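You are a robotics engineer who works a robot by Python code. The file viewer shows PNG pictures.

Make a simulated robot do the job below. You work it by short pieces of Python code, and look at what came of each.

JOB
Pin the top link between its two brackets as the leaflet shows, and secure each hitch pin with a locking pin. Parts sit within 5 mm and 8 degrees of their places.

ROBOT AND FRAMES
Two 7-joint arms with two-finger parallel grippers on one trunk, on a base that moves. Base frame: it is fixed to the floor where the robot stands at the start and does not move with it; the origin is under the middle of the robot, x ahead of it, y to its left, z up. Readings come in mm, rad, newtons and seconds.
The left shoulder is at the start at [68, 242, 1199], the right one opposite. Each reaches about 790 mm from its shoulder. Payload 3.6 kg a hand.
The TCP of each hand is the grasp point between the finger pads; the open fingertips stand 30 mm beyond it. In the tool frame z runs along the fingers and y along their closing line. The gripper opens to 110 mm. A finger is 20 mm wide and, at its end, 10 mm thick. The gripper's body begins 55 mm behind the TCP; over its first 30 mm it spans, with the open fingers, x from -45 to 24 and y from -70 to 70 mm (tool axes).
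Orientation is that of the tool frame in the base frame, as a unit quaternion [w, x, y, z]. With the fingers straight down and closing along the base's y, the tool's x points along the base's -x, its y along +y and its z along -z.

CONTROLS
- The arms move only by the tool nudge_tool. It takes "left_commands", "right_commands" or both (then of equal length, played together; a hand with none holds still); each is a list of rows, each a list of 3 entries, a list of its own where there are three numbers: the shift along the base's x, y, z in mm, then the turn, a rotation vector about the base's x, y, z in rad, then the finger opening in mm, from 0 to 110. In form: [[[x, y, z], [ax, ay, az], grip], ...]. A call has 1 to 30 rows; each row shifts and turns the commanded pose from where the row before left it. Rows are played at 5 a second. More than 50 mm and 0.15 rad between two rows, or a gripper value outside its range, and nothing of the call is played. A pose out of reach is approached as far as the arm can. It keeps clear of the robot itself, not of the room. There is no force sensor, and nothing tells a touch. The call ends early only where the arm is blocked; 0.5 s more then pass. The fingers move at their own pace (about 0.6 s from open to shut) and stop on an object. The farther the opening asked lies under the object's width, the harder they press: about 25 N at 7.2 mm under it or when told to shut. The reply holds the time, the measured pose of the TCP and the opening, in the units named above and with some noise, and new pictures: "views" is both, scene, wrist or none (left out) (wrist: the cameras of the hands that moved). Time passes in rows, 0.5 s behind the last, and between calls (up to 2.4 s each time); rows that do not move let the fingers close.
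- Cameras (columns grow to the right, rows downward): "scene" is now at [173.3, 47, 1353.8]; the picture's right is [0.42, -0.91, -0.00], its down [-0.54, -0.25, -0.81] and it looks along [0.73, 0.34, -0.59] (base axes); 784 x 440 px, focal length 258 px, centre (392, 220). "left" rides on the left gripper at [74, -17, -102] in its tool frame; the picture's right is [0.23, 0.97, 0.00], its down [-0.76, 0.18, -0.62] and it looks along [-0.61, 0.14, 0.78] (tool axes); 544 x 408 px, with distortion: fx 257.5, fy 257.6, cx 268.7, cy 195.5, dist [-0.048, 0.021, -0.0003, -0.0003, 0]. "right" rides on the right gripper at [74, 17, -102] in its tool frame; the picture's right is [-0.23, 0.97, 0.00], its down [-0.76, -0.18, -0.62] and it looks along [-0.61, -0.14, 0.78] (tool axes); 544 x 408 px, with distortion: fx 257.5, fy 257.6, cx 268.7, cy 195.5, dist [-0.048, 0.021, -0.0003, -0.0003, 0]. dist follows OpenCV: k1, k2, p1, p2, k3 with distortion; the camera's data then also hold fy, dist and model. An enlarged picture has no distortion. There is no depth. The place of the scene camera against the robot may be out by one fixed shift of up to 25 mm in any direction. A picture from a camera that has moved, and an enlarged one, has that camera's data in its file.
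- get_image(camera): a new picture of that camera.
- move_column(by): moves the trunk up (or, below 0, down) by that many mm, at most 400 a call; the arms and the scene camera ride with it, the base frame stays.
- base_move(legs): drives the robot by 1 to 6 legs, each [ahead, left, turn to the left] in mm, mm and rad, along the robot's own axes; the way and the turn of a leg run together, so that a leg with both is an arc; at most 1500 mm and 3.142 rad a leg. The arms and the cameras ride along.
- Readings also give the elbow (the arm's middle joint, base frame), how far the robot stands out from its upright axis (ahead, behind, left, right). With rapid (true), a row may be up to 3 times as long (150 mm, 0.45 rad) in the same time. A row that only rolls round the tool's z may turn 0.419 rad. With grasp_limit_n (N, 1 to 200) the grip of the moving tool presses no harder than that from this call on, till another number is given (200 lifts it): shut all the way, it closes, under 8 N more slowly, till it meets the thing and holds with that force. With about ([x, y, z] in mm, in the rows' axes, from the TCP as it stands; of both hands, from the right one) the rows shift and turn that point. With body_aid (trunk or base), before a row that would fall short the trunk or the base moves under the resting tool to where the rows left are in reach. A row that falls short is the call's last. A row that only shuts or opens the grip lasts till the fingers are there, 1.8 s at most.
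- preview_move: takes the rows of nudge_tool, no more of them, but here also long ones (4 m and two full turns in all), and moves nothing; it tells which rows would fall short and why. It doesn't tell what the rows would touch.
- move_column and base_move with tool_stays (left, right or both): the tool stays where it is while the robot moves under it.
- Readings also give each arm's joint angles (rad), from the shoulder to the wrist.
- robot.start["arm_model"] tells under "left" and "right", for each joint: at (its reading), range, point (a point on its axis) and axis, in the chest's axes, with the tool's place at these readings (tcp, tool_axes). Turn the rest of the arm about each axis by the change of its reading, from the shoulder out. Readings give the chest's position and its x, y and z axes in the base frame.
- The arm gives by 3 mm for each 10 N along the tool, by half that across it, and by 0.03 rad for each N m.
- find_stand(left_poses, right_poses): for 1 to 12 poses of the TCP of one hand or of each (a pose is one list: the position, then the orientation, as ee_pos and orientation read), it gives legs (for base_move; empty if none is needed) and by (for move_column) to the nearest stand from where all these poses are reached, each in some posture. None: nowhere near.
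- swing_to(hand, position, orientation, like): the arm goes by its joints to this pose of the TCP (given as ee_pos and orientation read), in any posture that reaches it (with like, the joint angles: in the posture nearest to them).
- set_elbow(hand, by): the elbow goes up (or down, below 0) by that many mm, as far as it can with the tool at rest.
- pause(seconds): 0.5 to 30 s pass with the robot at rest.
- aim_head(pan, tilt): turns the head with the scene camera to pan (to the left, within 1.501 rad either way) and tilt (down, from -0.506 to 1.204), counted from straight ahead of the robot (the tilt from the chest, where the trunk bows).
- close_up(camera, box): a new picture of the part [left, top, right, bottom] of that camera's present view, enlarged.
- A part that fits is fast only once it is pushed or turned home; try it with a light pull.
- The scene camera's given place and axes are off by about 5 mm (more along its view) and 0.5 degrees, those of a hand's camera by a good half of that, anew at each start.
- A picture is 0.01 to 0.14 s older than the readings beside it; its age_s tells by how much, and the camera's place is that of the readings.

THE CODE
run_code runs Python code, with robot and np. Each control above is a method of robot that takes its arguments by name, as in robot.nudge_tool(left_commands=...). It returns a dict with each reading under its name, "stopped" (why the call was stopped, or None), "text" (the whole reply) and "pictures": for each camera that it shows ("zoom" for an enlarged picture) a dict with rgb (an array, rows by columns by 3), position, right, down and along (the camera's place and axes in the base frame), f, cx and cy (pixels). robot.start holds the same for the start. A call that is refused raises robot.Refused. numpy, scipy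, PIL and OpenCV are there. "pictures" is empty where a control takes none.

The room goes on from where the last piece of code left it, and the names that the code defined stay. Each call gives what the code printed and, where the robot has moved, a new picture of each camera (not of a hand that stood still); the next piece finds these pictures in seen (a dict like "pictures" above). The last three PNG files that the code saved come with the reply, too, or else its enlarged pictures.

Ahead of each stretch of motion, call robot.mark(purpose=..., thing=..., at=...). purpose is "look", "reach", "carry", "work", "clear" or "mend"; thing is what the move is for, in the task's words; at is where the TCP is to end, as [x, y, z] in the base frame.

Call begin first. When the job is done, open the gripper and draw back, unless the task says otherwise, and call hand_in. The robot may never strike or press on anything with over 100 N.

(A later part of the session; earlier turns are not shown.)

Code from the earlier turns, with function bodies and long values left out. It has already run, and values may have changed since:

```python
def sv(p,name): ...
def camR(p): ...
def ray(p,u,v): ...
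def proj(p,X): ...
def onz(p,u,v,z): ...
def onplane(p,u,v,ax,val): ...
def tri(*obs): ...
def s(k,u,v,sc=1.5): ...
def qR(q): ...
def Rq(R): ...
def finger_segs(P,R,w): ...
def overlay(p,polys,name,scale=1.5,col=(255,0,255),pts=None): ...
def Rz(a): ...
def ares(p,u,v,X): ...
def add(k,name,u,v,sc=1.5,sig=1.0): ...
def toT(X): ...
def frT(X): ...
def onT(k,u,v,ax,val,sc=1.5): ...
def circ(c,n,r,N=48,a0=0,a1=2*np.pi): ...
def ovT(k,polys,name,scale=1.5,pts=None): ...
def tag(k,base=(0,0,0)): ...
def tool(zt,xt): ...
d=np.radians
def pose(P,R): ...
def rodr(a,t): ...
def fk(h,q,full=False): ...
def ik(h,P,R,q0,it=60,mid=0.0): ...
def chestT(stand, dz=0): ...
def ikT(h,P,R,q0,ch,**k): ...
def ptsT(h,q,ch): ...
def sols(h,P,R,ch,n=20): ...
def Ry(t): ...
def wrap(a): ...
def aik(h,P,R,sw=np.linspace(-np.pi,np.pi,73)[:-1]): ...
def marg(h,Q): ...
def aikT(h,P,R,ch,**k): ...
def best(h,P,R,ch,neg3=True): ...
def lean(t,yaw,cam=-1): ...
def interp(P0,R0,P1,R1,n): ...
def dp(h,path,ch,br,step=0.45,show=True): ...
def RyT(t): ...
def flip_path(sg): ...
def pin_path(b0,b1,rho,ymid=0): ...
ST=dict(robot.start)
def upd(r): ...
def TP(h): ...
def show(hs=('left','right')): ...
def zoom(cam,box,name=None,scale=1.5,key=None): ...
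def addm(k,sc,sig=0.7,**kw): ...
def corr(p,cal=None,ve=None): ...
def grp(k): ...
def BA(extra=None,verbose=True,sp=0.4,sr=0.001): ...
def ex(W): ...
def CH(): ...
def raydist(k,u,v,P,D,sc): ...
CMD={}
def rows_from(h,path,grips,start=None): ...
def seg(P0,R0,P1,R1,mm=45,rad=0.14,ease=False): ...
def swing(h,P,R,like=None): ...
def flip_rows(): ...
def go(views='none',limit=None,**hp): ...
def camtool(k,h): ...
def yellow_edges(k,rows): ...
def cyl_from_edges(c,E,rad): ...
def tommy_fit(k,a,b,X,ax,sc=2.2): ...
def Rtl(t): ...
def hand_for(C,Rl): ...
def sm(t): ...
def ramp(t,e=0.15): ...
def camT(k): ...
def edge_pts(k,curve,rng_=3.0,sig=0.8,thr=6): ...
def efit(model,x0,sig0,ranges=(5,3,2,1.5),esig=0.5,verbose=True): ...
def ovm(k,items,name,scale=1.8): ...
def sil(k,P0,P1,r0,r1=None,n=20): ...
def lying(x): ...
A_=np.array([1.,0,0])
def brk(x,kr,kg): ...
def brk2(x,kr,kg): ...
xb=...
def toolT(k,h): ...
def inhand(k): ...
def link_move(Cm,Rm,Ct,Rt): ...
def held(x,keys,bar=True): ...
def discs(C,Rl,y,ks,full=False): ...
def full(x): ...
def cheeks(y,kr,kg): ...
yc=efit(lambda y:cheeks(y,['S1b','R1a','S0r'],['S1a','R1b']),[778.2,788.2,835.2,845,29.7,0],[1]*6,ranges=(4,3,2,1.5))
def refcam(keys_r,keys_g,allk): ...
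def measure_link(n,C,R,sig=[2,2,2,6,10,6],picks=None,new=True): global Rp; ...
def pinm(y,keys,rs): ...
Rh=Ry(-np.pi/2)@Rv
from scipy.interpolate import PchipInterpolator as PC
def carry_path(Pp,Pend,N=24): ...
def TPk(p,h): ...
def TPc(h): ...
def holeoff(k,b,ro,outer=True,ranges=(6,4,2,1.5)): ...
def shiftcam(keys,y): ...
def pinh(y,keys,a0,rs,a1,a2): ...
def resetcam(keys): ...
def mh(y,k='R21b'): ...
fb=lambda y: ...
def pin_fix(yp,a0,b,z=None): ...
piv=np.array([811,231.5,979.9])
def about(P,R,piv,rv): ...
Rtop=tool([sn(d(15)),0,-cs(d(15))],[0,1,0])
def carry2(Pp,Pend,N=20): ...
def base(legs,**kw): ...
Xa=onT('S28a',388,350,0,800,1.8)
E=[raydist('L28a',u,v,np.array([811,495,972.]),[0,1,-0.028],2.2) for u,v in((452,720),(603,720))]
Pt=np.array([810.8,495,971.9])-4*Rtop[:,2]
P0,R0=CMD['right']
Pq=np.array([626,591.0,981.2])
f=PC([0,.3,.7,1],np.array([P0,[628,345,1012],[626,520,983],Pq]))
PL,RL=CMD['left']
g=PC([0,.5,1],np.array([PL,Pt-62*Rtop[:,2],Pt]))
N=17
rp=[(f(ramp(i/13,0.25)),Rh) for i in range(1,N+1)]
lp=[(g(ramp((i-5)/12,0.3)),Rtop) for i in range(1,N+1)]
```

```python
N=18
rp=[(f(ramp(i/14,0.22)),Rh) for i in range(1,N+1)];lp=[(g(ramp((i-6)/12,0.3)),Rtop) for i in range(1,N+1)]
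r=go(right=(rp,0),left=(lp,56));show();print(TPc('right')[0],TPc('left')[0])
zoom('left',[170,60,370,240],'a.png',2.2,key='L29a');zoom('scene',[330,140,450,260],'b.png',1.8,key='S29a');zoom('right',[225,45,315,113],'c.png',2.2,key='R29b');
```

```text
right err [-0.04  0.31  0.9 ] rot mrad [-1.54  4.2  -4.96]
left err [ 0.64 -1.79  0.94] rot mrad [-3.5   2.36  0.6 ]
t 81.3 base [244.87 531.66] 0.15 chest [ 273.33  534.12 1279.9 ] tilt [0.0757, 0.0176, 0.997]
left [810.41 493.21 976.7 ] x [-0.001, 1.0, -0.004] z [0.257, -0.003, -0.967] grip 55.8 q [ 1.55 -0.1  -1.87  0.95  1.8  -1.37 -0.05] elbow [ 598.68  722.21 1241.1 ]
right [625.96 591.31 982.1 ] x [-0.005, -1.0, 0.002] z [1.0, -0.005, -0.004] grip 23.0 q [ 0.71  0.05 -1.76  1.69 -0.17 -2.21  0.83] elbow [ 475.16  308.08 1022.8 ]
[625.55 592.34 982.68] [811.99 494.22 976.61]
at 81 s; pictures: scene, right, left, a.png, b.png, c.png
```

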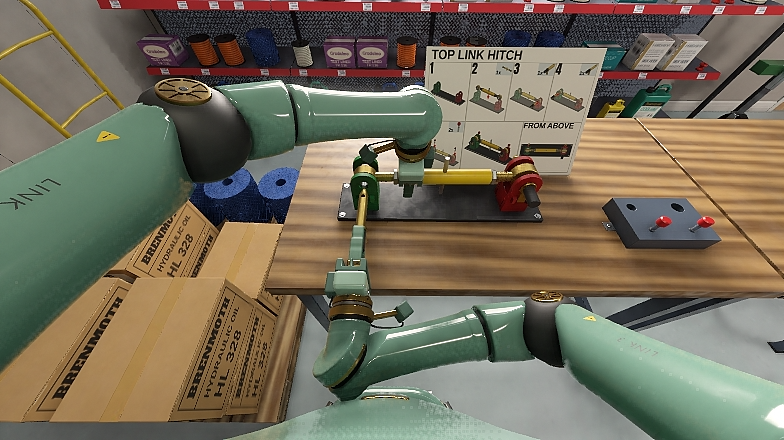

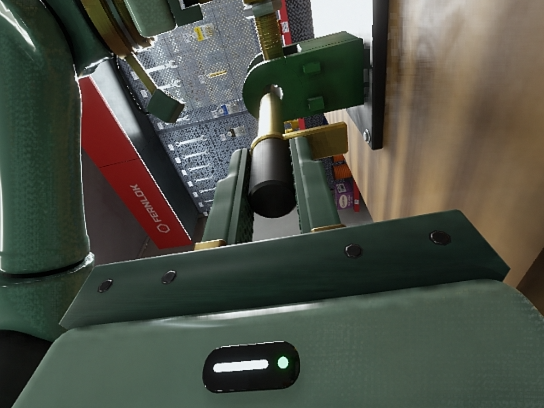

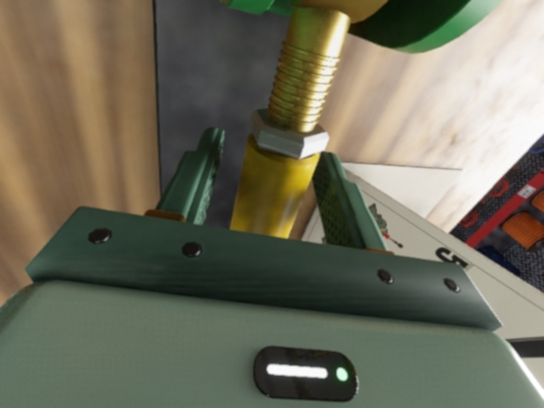

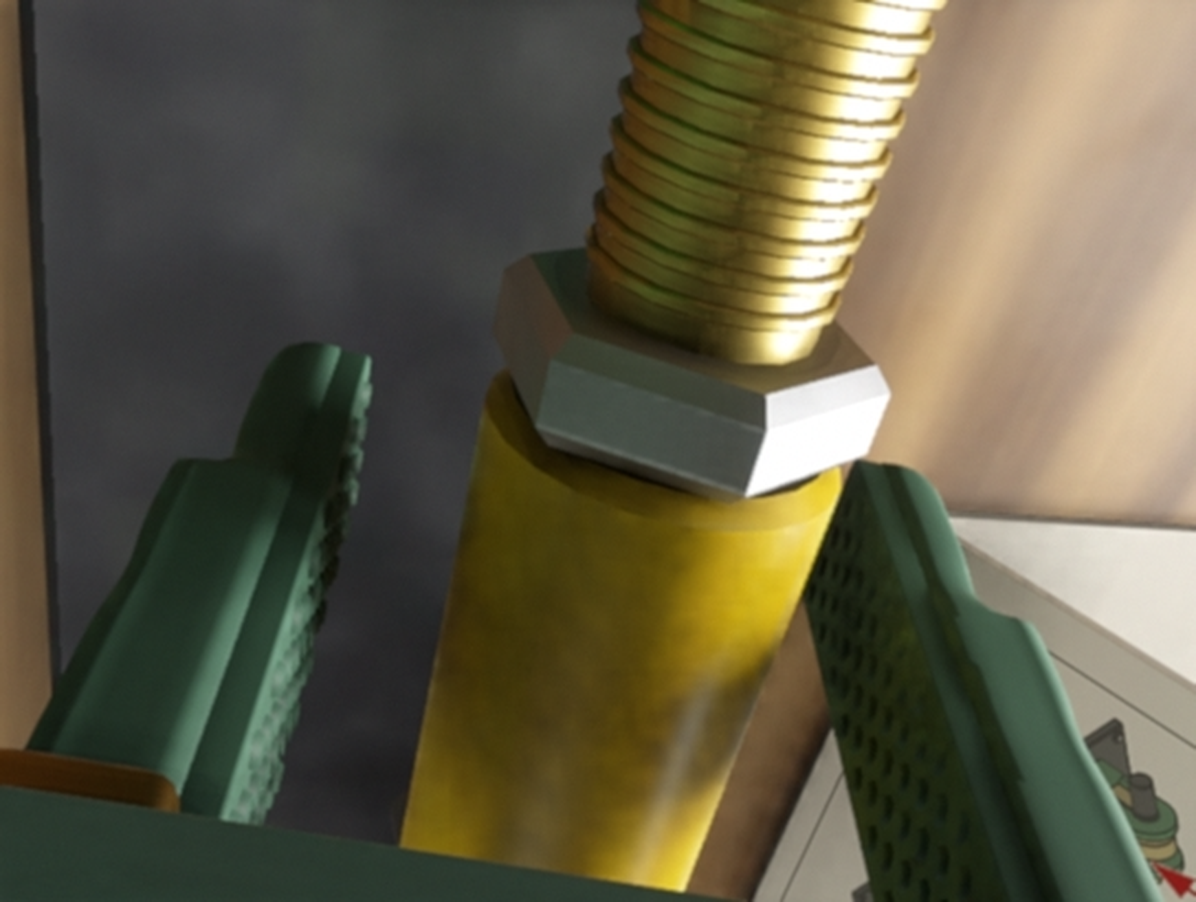

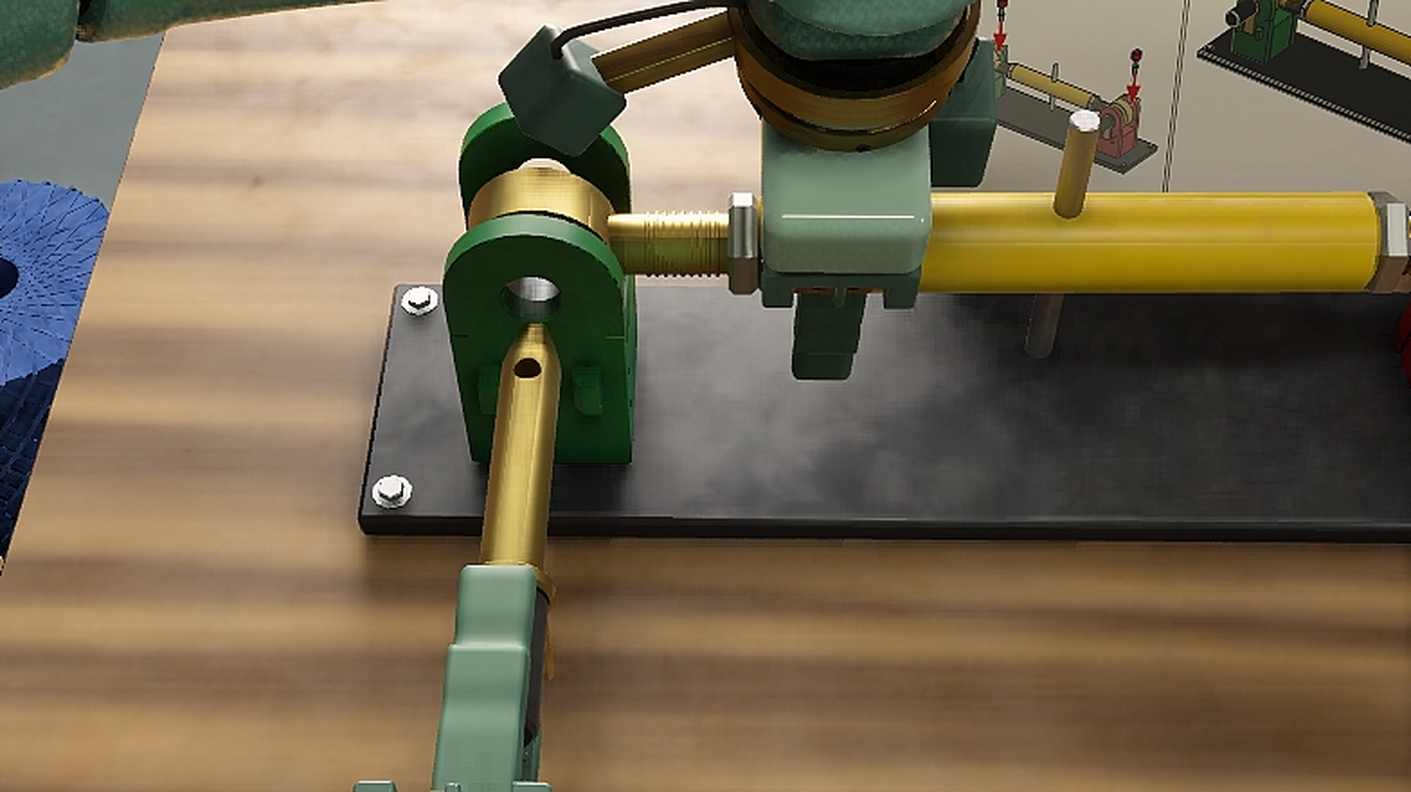

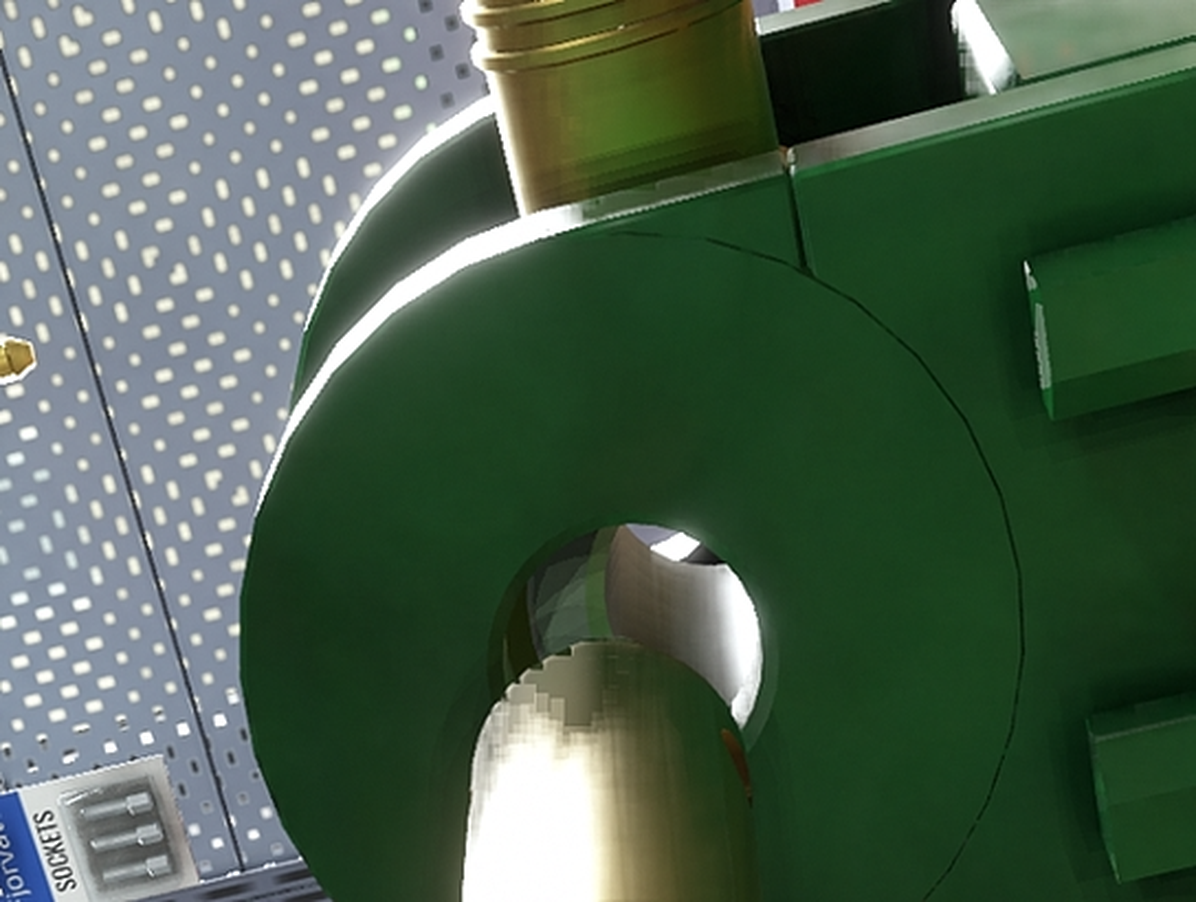

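```python
c=camT('L29a');P,R=TPk('L29a','left')
E=np.array([[470/2.2,828/2.2,520/2.2],[455/2.2,0,0]])
def plane(uvs):
    D=np.array([ray(c,u/2.2,v/2.2)[1] for u,v in uvs]);n=np.cross(D[0],D[1]);return n/np.linalg.norm(n)
n1=plane([(480,440),(402,840)]);n2=plane([(826,520),(690,880)]);mid=ray(c,620/2.2,650/2.2)[1];n1*=np.sign(n1@mid);n2*=np.sign(n2@mid)
X=c['position']+np.linalg.solve(np.array([n1,n2,[0,1,0]]),[17,17,495-c['position'][1]]);off=R.T@(X-P);print(X,off)
PL,RL=CMD['left'];PL=PL+np.clip(off[1],-1.5,1.5)*RL[:,1]
robot.mark(purpose='work',thing='top link',at=frT(PL+[0,0,7.6]).tolist())
go(left=([(PL,RL)]*2,[46,0]));print(ST['left_grip_width'],TPc('left')[0])
r=go(left=([about(PL,RL,piv,[0.029*t,0,0]) for t in(.1,.3,.55,.8,1)],0));show();print(TPc('right')[0],TPc('left')[0])
zoom('left',[170,60,370,240],'a.png',2.2,key='L30a');zoom('scene',[330,145,430,240],'b.png',1.8,key='S30a');zoom('right',[225,45,315,113],'c.png',2.2,key='R30b');zoom('right',[200,30,360,200],None,2.2,key='R30a');
```

```text
[813.37 495.   973.31] [0.79 0.49 3.55]
left err [-0.04 -1.84  0.11] rot mrad [-4.74  3.91  0.44]
33.7 [812.86 493.88 977.88]
left err [ 1.91 -1.37 -4.83] rot mrad [-3.94  1.95  1.55]
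t 83.7 base [244.87 531.66] 0.15 chest [ 275.23  535.74 1279.2 ] tilt [0.0766, 0.0178, 0.9969]
left [812.15 493.64 978.7 ] x [-0.002, 1.0, 0.025] z [0.257, 0.025, -0.966] grip 33.7 q [ 1.56 -0.12 -1.87  0.93  1.82 -1.4  -0.05] elbow [ 596.56  713.77 1240.2 ]
right [627.14 591.56 981.1 ] x [-0.003, -1.0, 0.001] z [1.0, -0.003, -0.006] grip 23.0 q [ 0.71  0.05 -1.76  1.69 -0.17 -2.21  0.84] elbow [ 475.16  308.08 1022.8 ]
[625.75 590.55 982.74] [813.3  494.25 980.07]
at 84 s; pictures: scene, left, a.png, b.png, c.png
```

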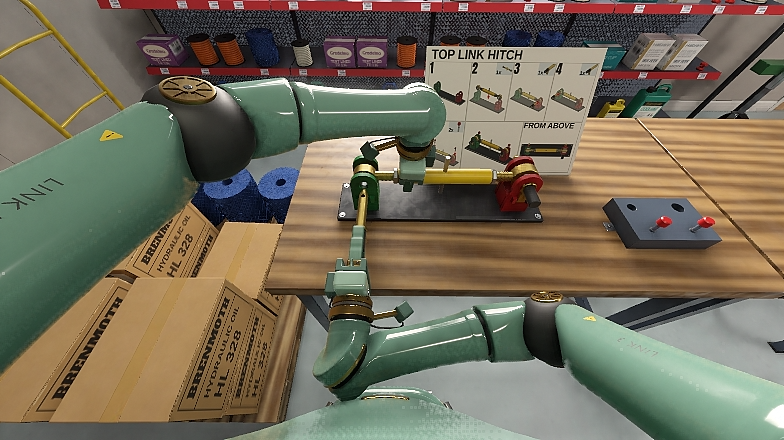

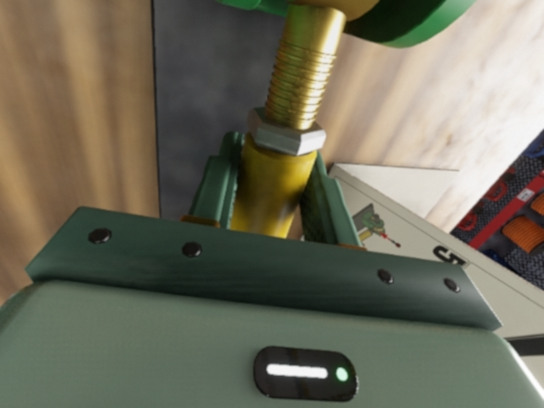

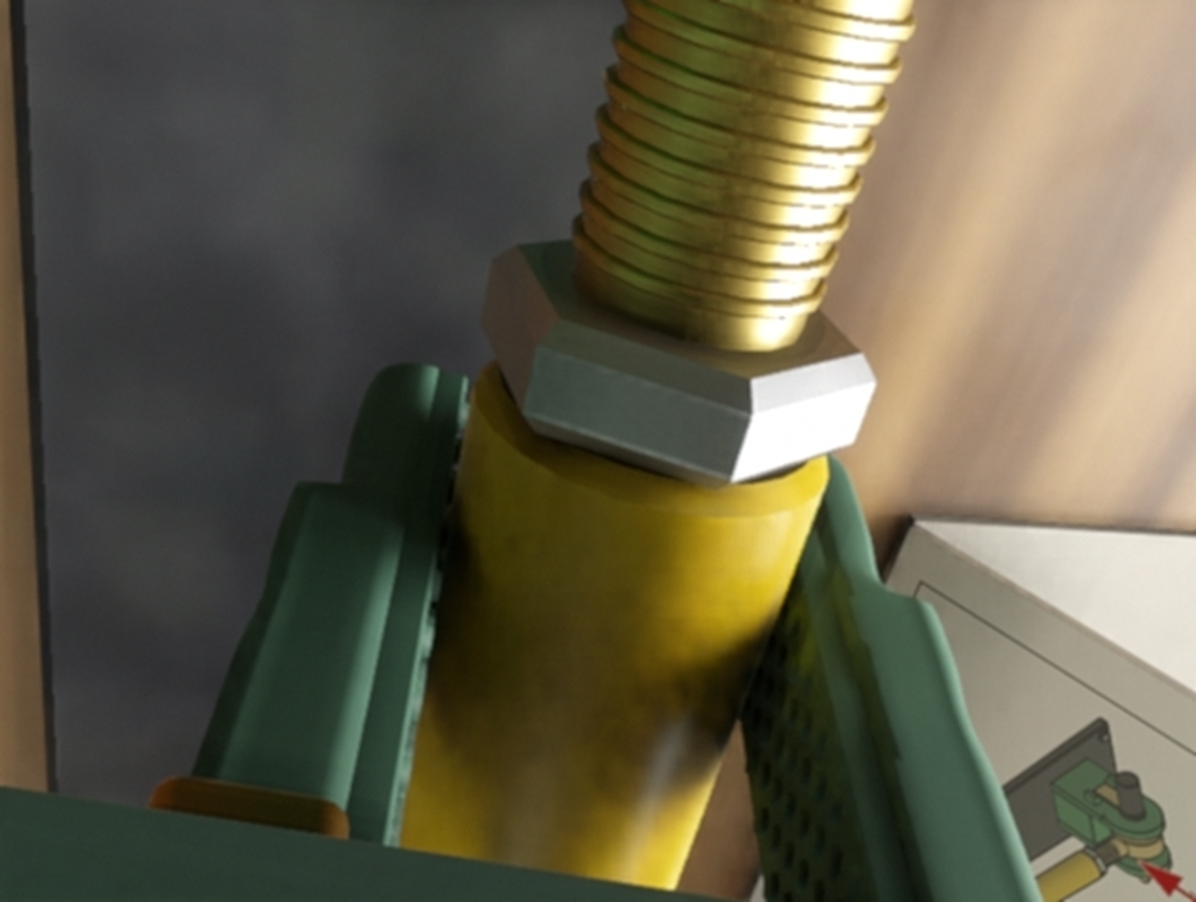

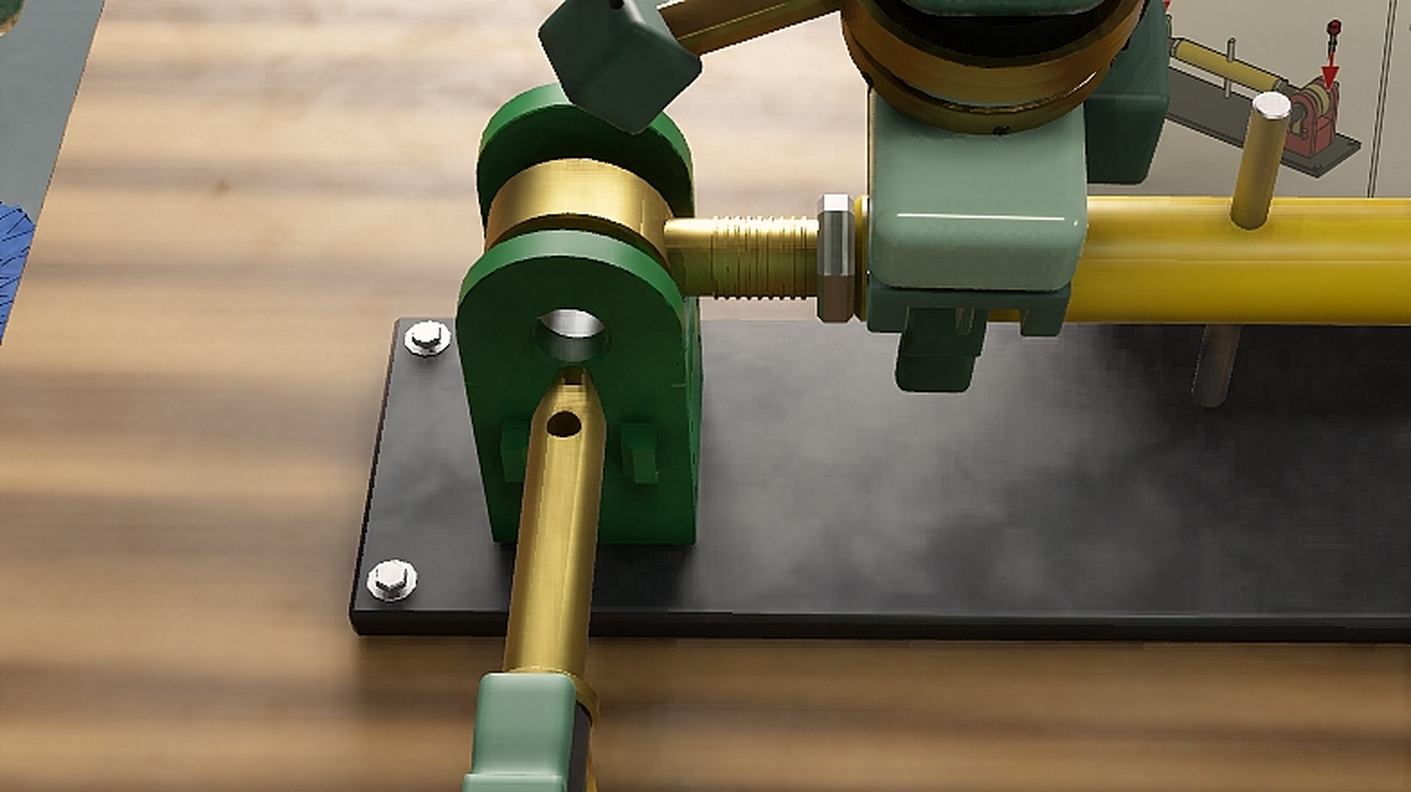

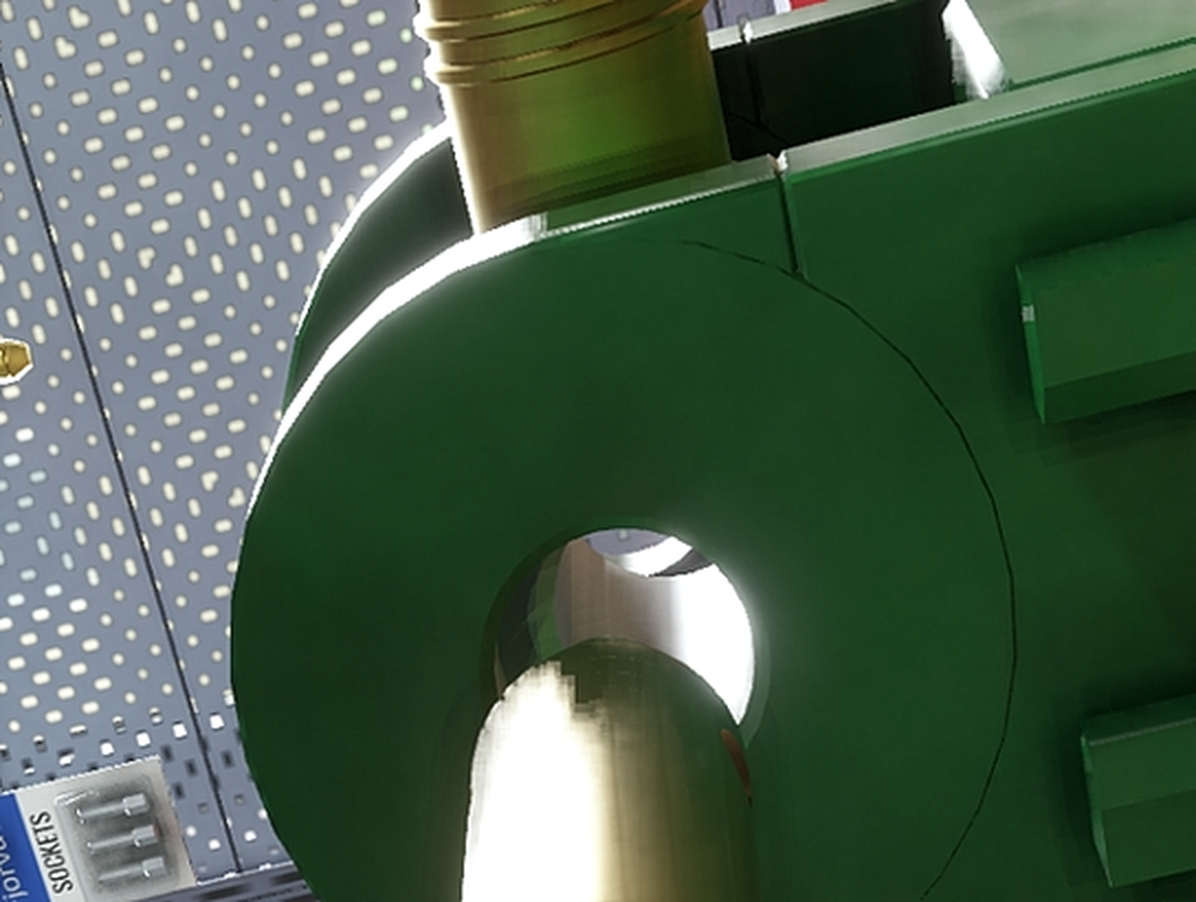

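```python
def green_fit(kb,ka,ks,pick,bore0=-4):
    resetcam([kb,ka,ks])
    Xh=onT(kb,*pick,0,yc[0],2.2)
    def mh(y):
        C=np.array([yc[0],xb[1]+y[0],xb[4]+y[1]])
        return [(kb,circ(C,A_,y[2],60,d(-110),d(60))),(kb,circ(C,A_,y[3],50,d(-150),d(-30))),(kb,circ(C+[.5,0,0],A_,y[4],40,d(85),d(130)))]
    yR=efit(mh,[Xh[1]-xb[1],Xh[2]-xb[4],11,29.4,29.9],[1,1,.3,.3,.3],ranges=(4,3,2,1.5));shiftcam([kb,ka],yR)
    yS,itS=holeoff(ks,xb[1],10.0);shiftcam([ks],yS)
    yp=efit(lambda y:pinh(y,[ka,kb,ks],760,9.45,680,742),[591,980,0,0],[2,2,10,10],ranges=(8,5,3,2,1.5))
    fb=lambda y:[(kb,circ([832,xb[1]+y[0],xb[4]+y[1]],A_,10,24,d(150),d(210)))]+sil(kb,[811.3,540,xb[4]+y[1]*.86],[811.3,556,xb[4]+y[1]*.9],y[2])
    yb=efit(fb,[0,bore0,11],[.7,3,.4],ranges=(8,5,3,2))
    it=pinh(yp,[ka,kb,ks],760,9.45,680,742)+mh(np.r_[0,0,yR[2:]])+fb(yb)+[(ks,circ([yc[0],xb[1],xb[4]],A_,10))]
    ovm(kb,it,'a.png',2.2);ovm(ks,it,'b.png');return yp,yb
yp,yb=green_fit('R30b','R30a','S30a',(623,662))
```

```text
fit [ 0.56  1.42 10.68 29.62 29.66] sd [0.03 0.02 0.03 0.03 0.04] med px 0.2748524820003396 n 114
fit [ 0.13  0.09  9.87 29.28] sd [0.06 0.08 0.06 0.09] med px 0.19018913083238131 n 84
fit [588.99 980.44  -5.64  -8.36] sd [0.1  0.05 1.89 1.11] med px 0.19568734900578835 n 128
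fit [-0.42 -4.79 10.74] sd [0.03 0.05 0.05] med px 0.13842775021174958 n 29
at 84 s; pictures: a.png, b.png
```

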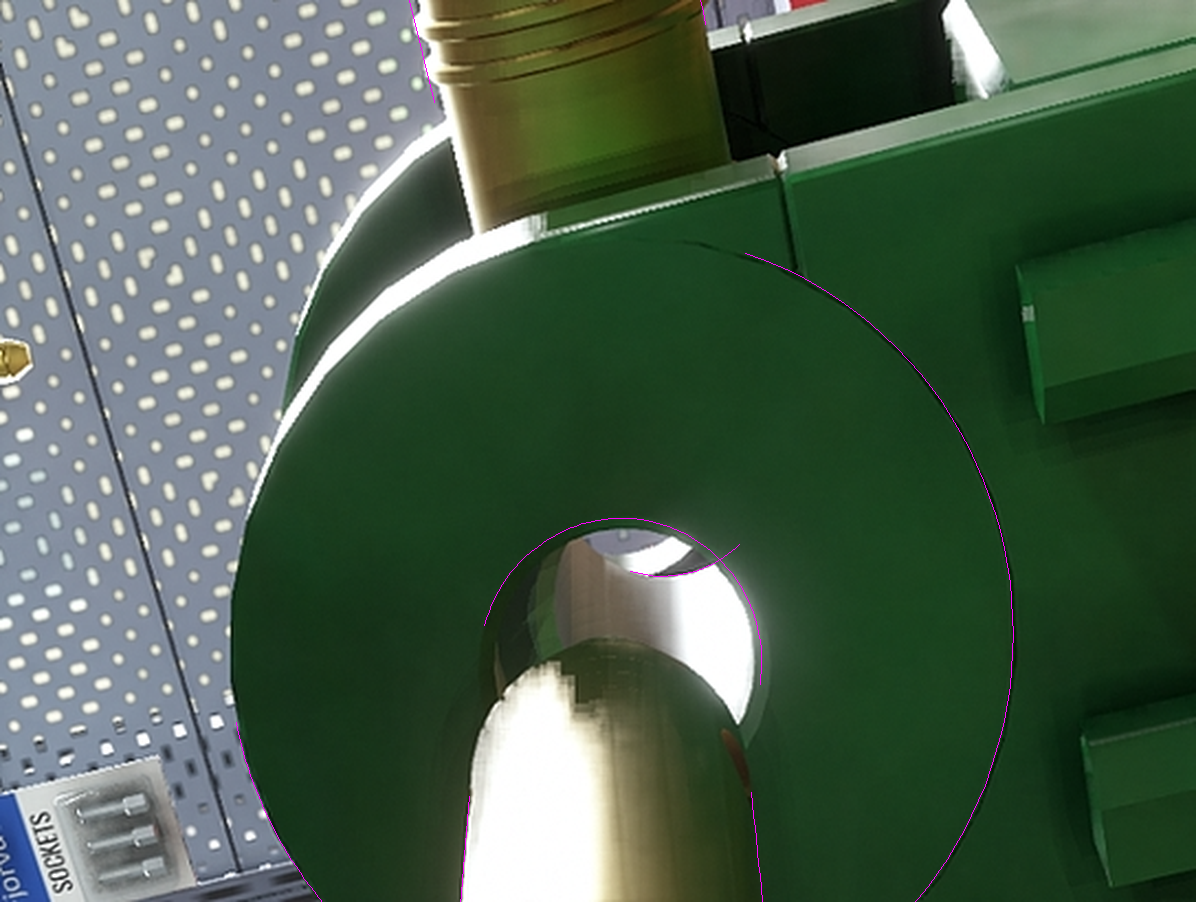

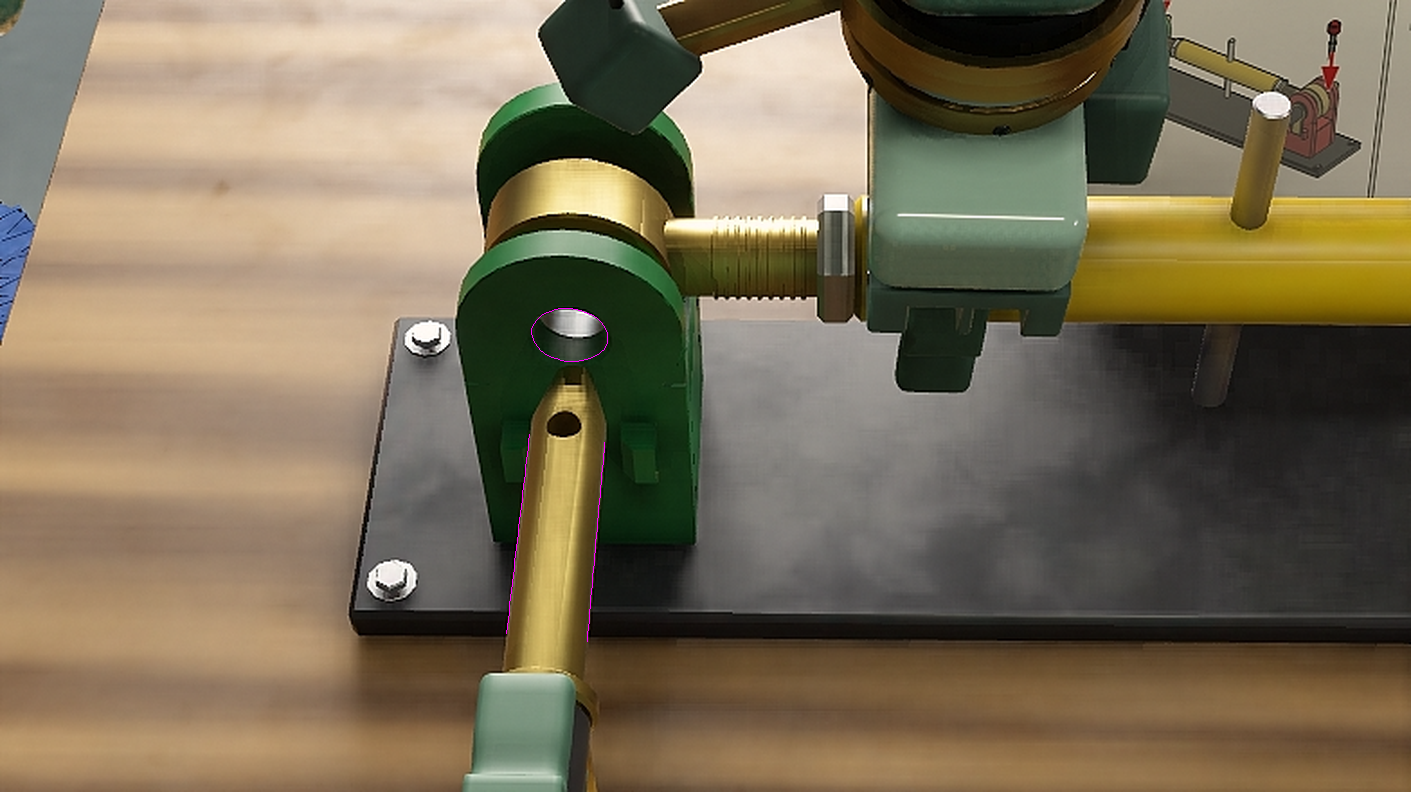

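```python
P1,R1=pin_fix(yp,760,xb[1]);print(P1-CMD['right'][0])
PL,RL=CMD['left']
r=go(right=([(P1+[s_,0,0],R1) for s_ in(2,6,9,11)],0),left=([about(PL,RL,piv,[0.0133*t,0,0]) for t in(.3,.7,1,1)],0));show();print(TPc('right')[0],TPc('left')[0])
zoom('scene',[330,145,430,240],key='S31a');zoom('right',[225,45,315,113],key='R31b');zoom('right',[200,30,360,200],key='R31a')
uv=proj(camT('R31b'),[yc[0],xb[1]+.5,xb[4]+1.4])[0]*2.2
yp,yb=green_fit('R31b','R31a','S31a',tuple(uv),0)
```

```text
[-0.01  1.3  -1.69]
right err [-0.83  0.59  2.09] rot mrad [-0.02 -0.69  2.43]
left err [-0.08 -1.46  0.26] rot mrad [-7.2   5.18  4.22]
t 85.7 base [244.87 531.66] 0.15 chest [ 275.4   535.59 1279.2 ] tilt [0.0767, 0.0177, 0.9969]
left [810.16 493.47 987.3 ] x [-0.004, 0.999, 0.035] z [0.254, 0.035, -0.967] grip 33.7 q [ 1.57 -0.12 -1.87  0.94  1.83 -1.43 -0.03] elbow [ 597.42  715.32 1247.2 ]
right [636.16 592.89 981.6 ] x [0.008, -1.0, 0.0] z [1.0, 0.008, 0.009] grip 23.0 q [ 0.73  0.05 -1.76  1.66 -0.17 -2.17  0.84] elbow [ 480.22  305.5  1024.  ]
[635.52 593.16 982.23] [811.11 492.93 986.81]
fit [ 1.62  1.46 11.   29.58 29.94] sd [0.04 0.03 0.03 0.04 0.04] med px 0.19027942602266276 n 99
fit [ 0.33 -0.02  9.8  29.33] sd [0.07 0.1  0.07 0.1 ] med px 0.24408762743229556 n 86
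fit [591.89 981.37   2.46   2.96] sd [0.1  0.06 1.81 1.37] med px 0.16886437517873765 n 114
fit [ 0.13  0.16 10.42] sd [0.06 0.07 0.06] med px 0.5246992904436053 n 16
at 86 s; pictures: scene, right, left, a.png, b.png
```

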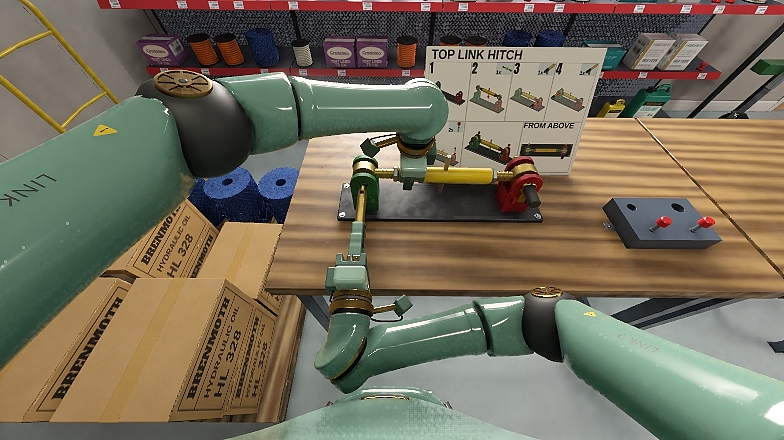

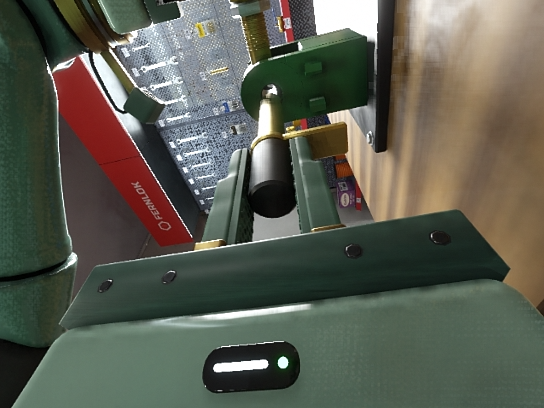

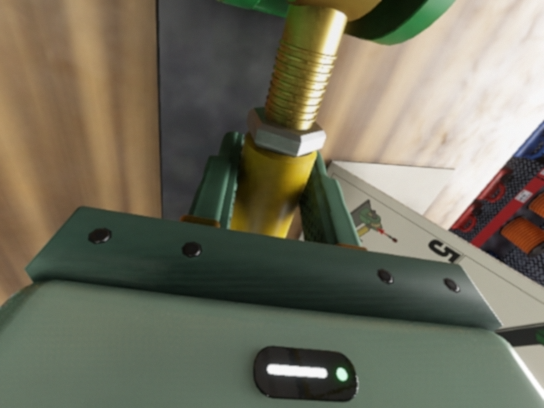

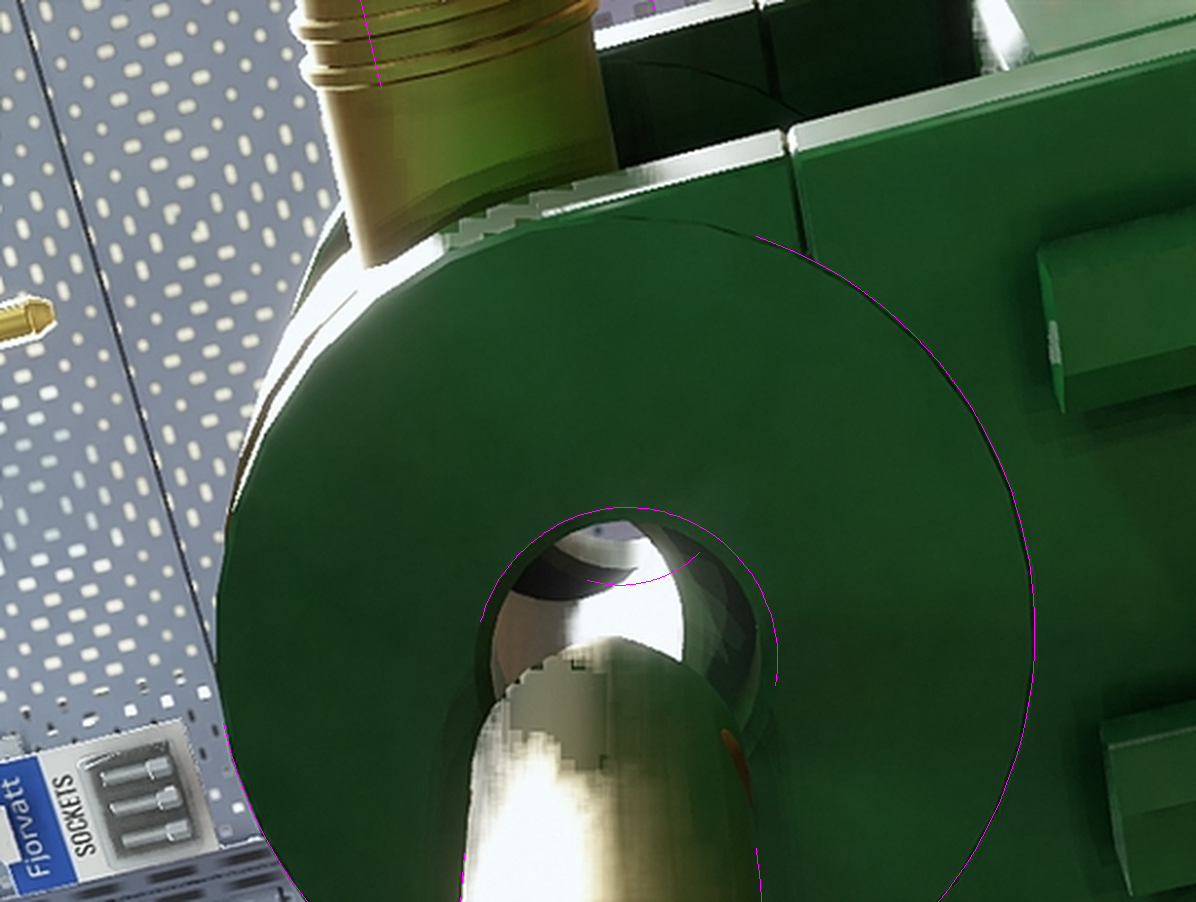

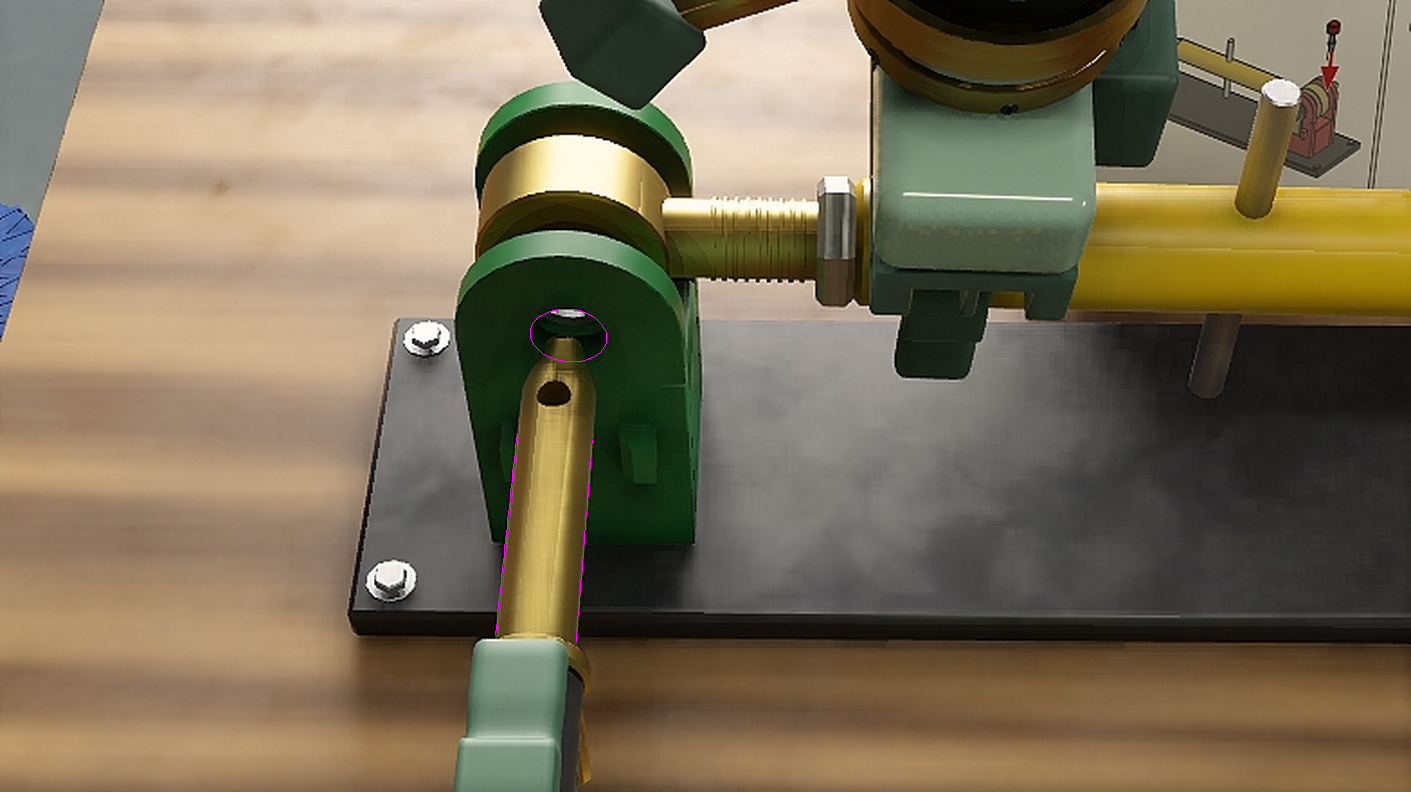

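```python
yp,yb=green_fit('R31b','R31a','S31a',tuple(uv),5.5)
if 4<yb[1]<7.5:
    yq=yp.copy();yq[2:]*=0.5;P1,R1=pin_fix(yq,760,xb[1]+0.2,xb[4]+0.3);print(P1-CMD['right'][0])
    PL,RL=CMD['left']
    r=go(right=([(P1+[s_,0,0],R1) for s_ in(1,3,5,6)],0),left=([about(PL,RL,piv,[-yb[1]/360*t,0,0]) for t in(.3,.7,1,1)],0));show();print(TPc('right')[0],TPc('left')[0])
    zoom('scene',[330,145,430,240],key='S32a');zoom('right',[225,45,315,113],key='R32b');zoom('right',[200,30,360,200],key='R32a')
    uv=proj(camT('R32b'),[yc[0],xb[1]+1,xb[4]+1.4])[0]*2.2
    yp,yb=green_fit('R32b','R32a','S32a',tuple(uv),0)
```

```text
fit [ 1.62  1.46 11.   29.58 29.94] sd [0.04 0.03 0.03 0.04 0.04] med px 0.19027942602266276 n 99
fit [ 0.33 -0.02  9.8  29.33] sd [0.07 0.1  0.07 0.1 ] med px 0.24408762743229556 n 86
fit [591.89 981.37   2.46   2.96] sd [0.1  0.06 1.81 1.37] med px 0.16886437517873765 n 114
fit [ 0.19  5.77 10.82] sd [0.02 0.04 0.04] med px 0.12291878338416959 n 31
[-0.   -0.49 -1.01]
right err [ 0.37  0.68 -0.09] rot mrad [ 2.01  6.67 -9.37]
left err [-1.25 -2.2  -0.51] rot mrad [-3.86  5.25  2.51]
t 86.8 base [244.87 531.66] 0.15 chest [ 275.52  535.67 1279.2 ] tilt [0.0768, 0.0178, 0.9969]
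left [808.99 492.82 982.3 ] x [-0.002, 1.0, 0.022] z [0.254, 0.022, -0.967] grip 33.7 q [ 1.57 -0.11 -1.87  0.95  1.82 -1.41 -0.03] elbow [ 599.06  717.1  1240.8 ]
right [643.35 592.49 978.4 ] x [-0.005, -1.0, -0.002] z [1.0, -0.005, 0.0] grip 23.0 q [ 0.73  0.05 -1.75  1.65 -0.17 -2.16  0.84] elbow [ 484.35  307.43 1025.4 ]
[643.78 592.49 978.2 ] [810.61 493.45 984.16]
fit [ 1.66  0.54 10.63 29.8  31.16] sd [0.04 0.04 0.04 0.04 0.06] med px 0.3465153960427277 n 95
fit [ 0.44 -1.05 11.07 30.12] sd [0.05 0.1  0.05 0.09] med px 0.11142495530099625 n 82
fit [590.12 976.65  -1.2  -34.45] sd [0.13 0.15 2.5  2.49] med px 0.3195300728084011 n 97
fit [-1.08  0.12 10.82] sd [0.05 0.03 0.03] med px 0.4316487310107017 n 35
at 87 s; pictures: scene, right, left, a.png, b.png
```

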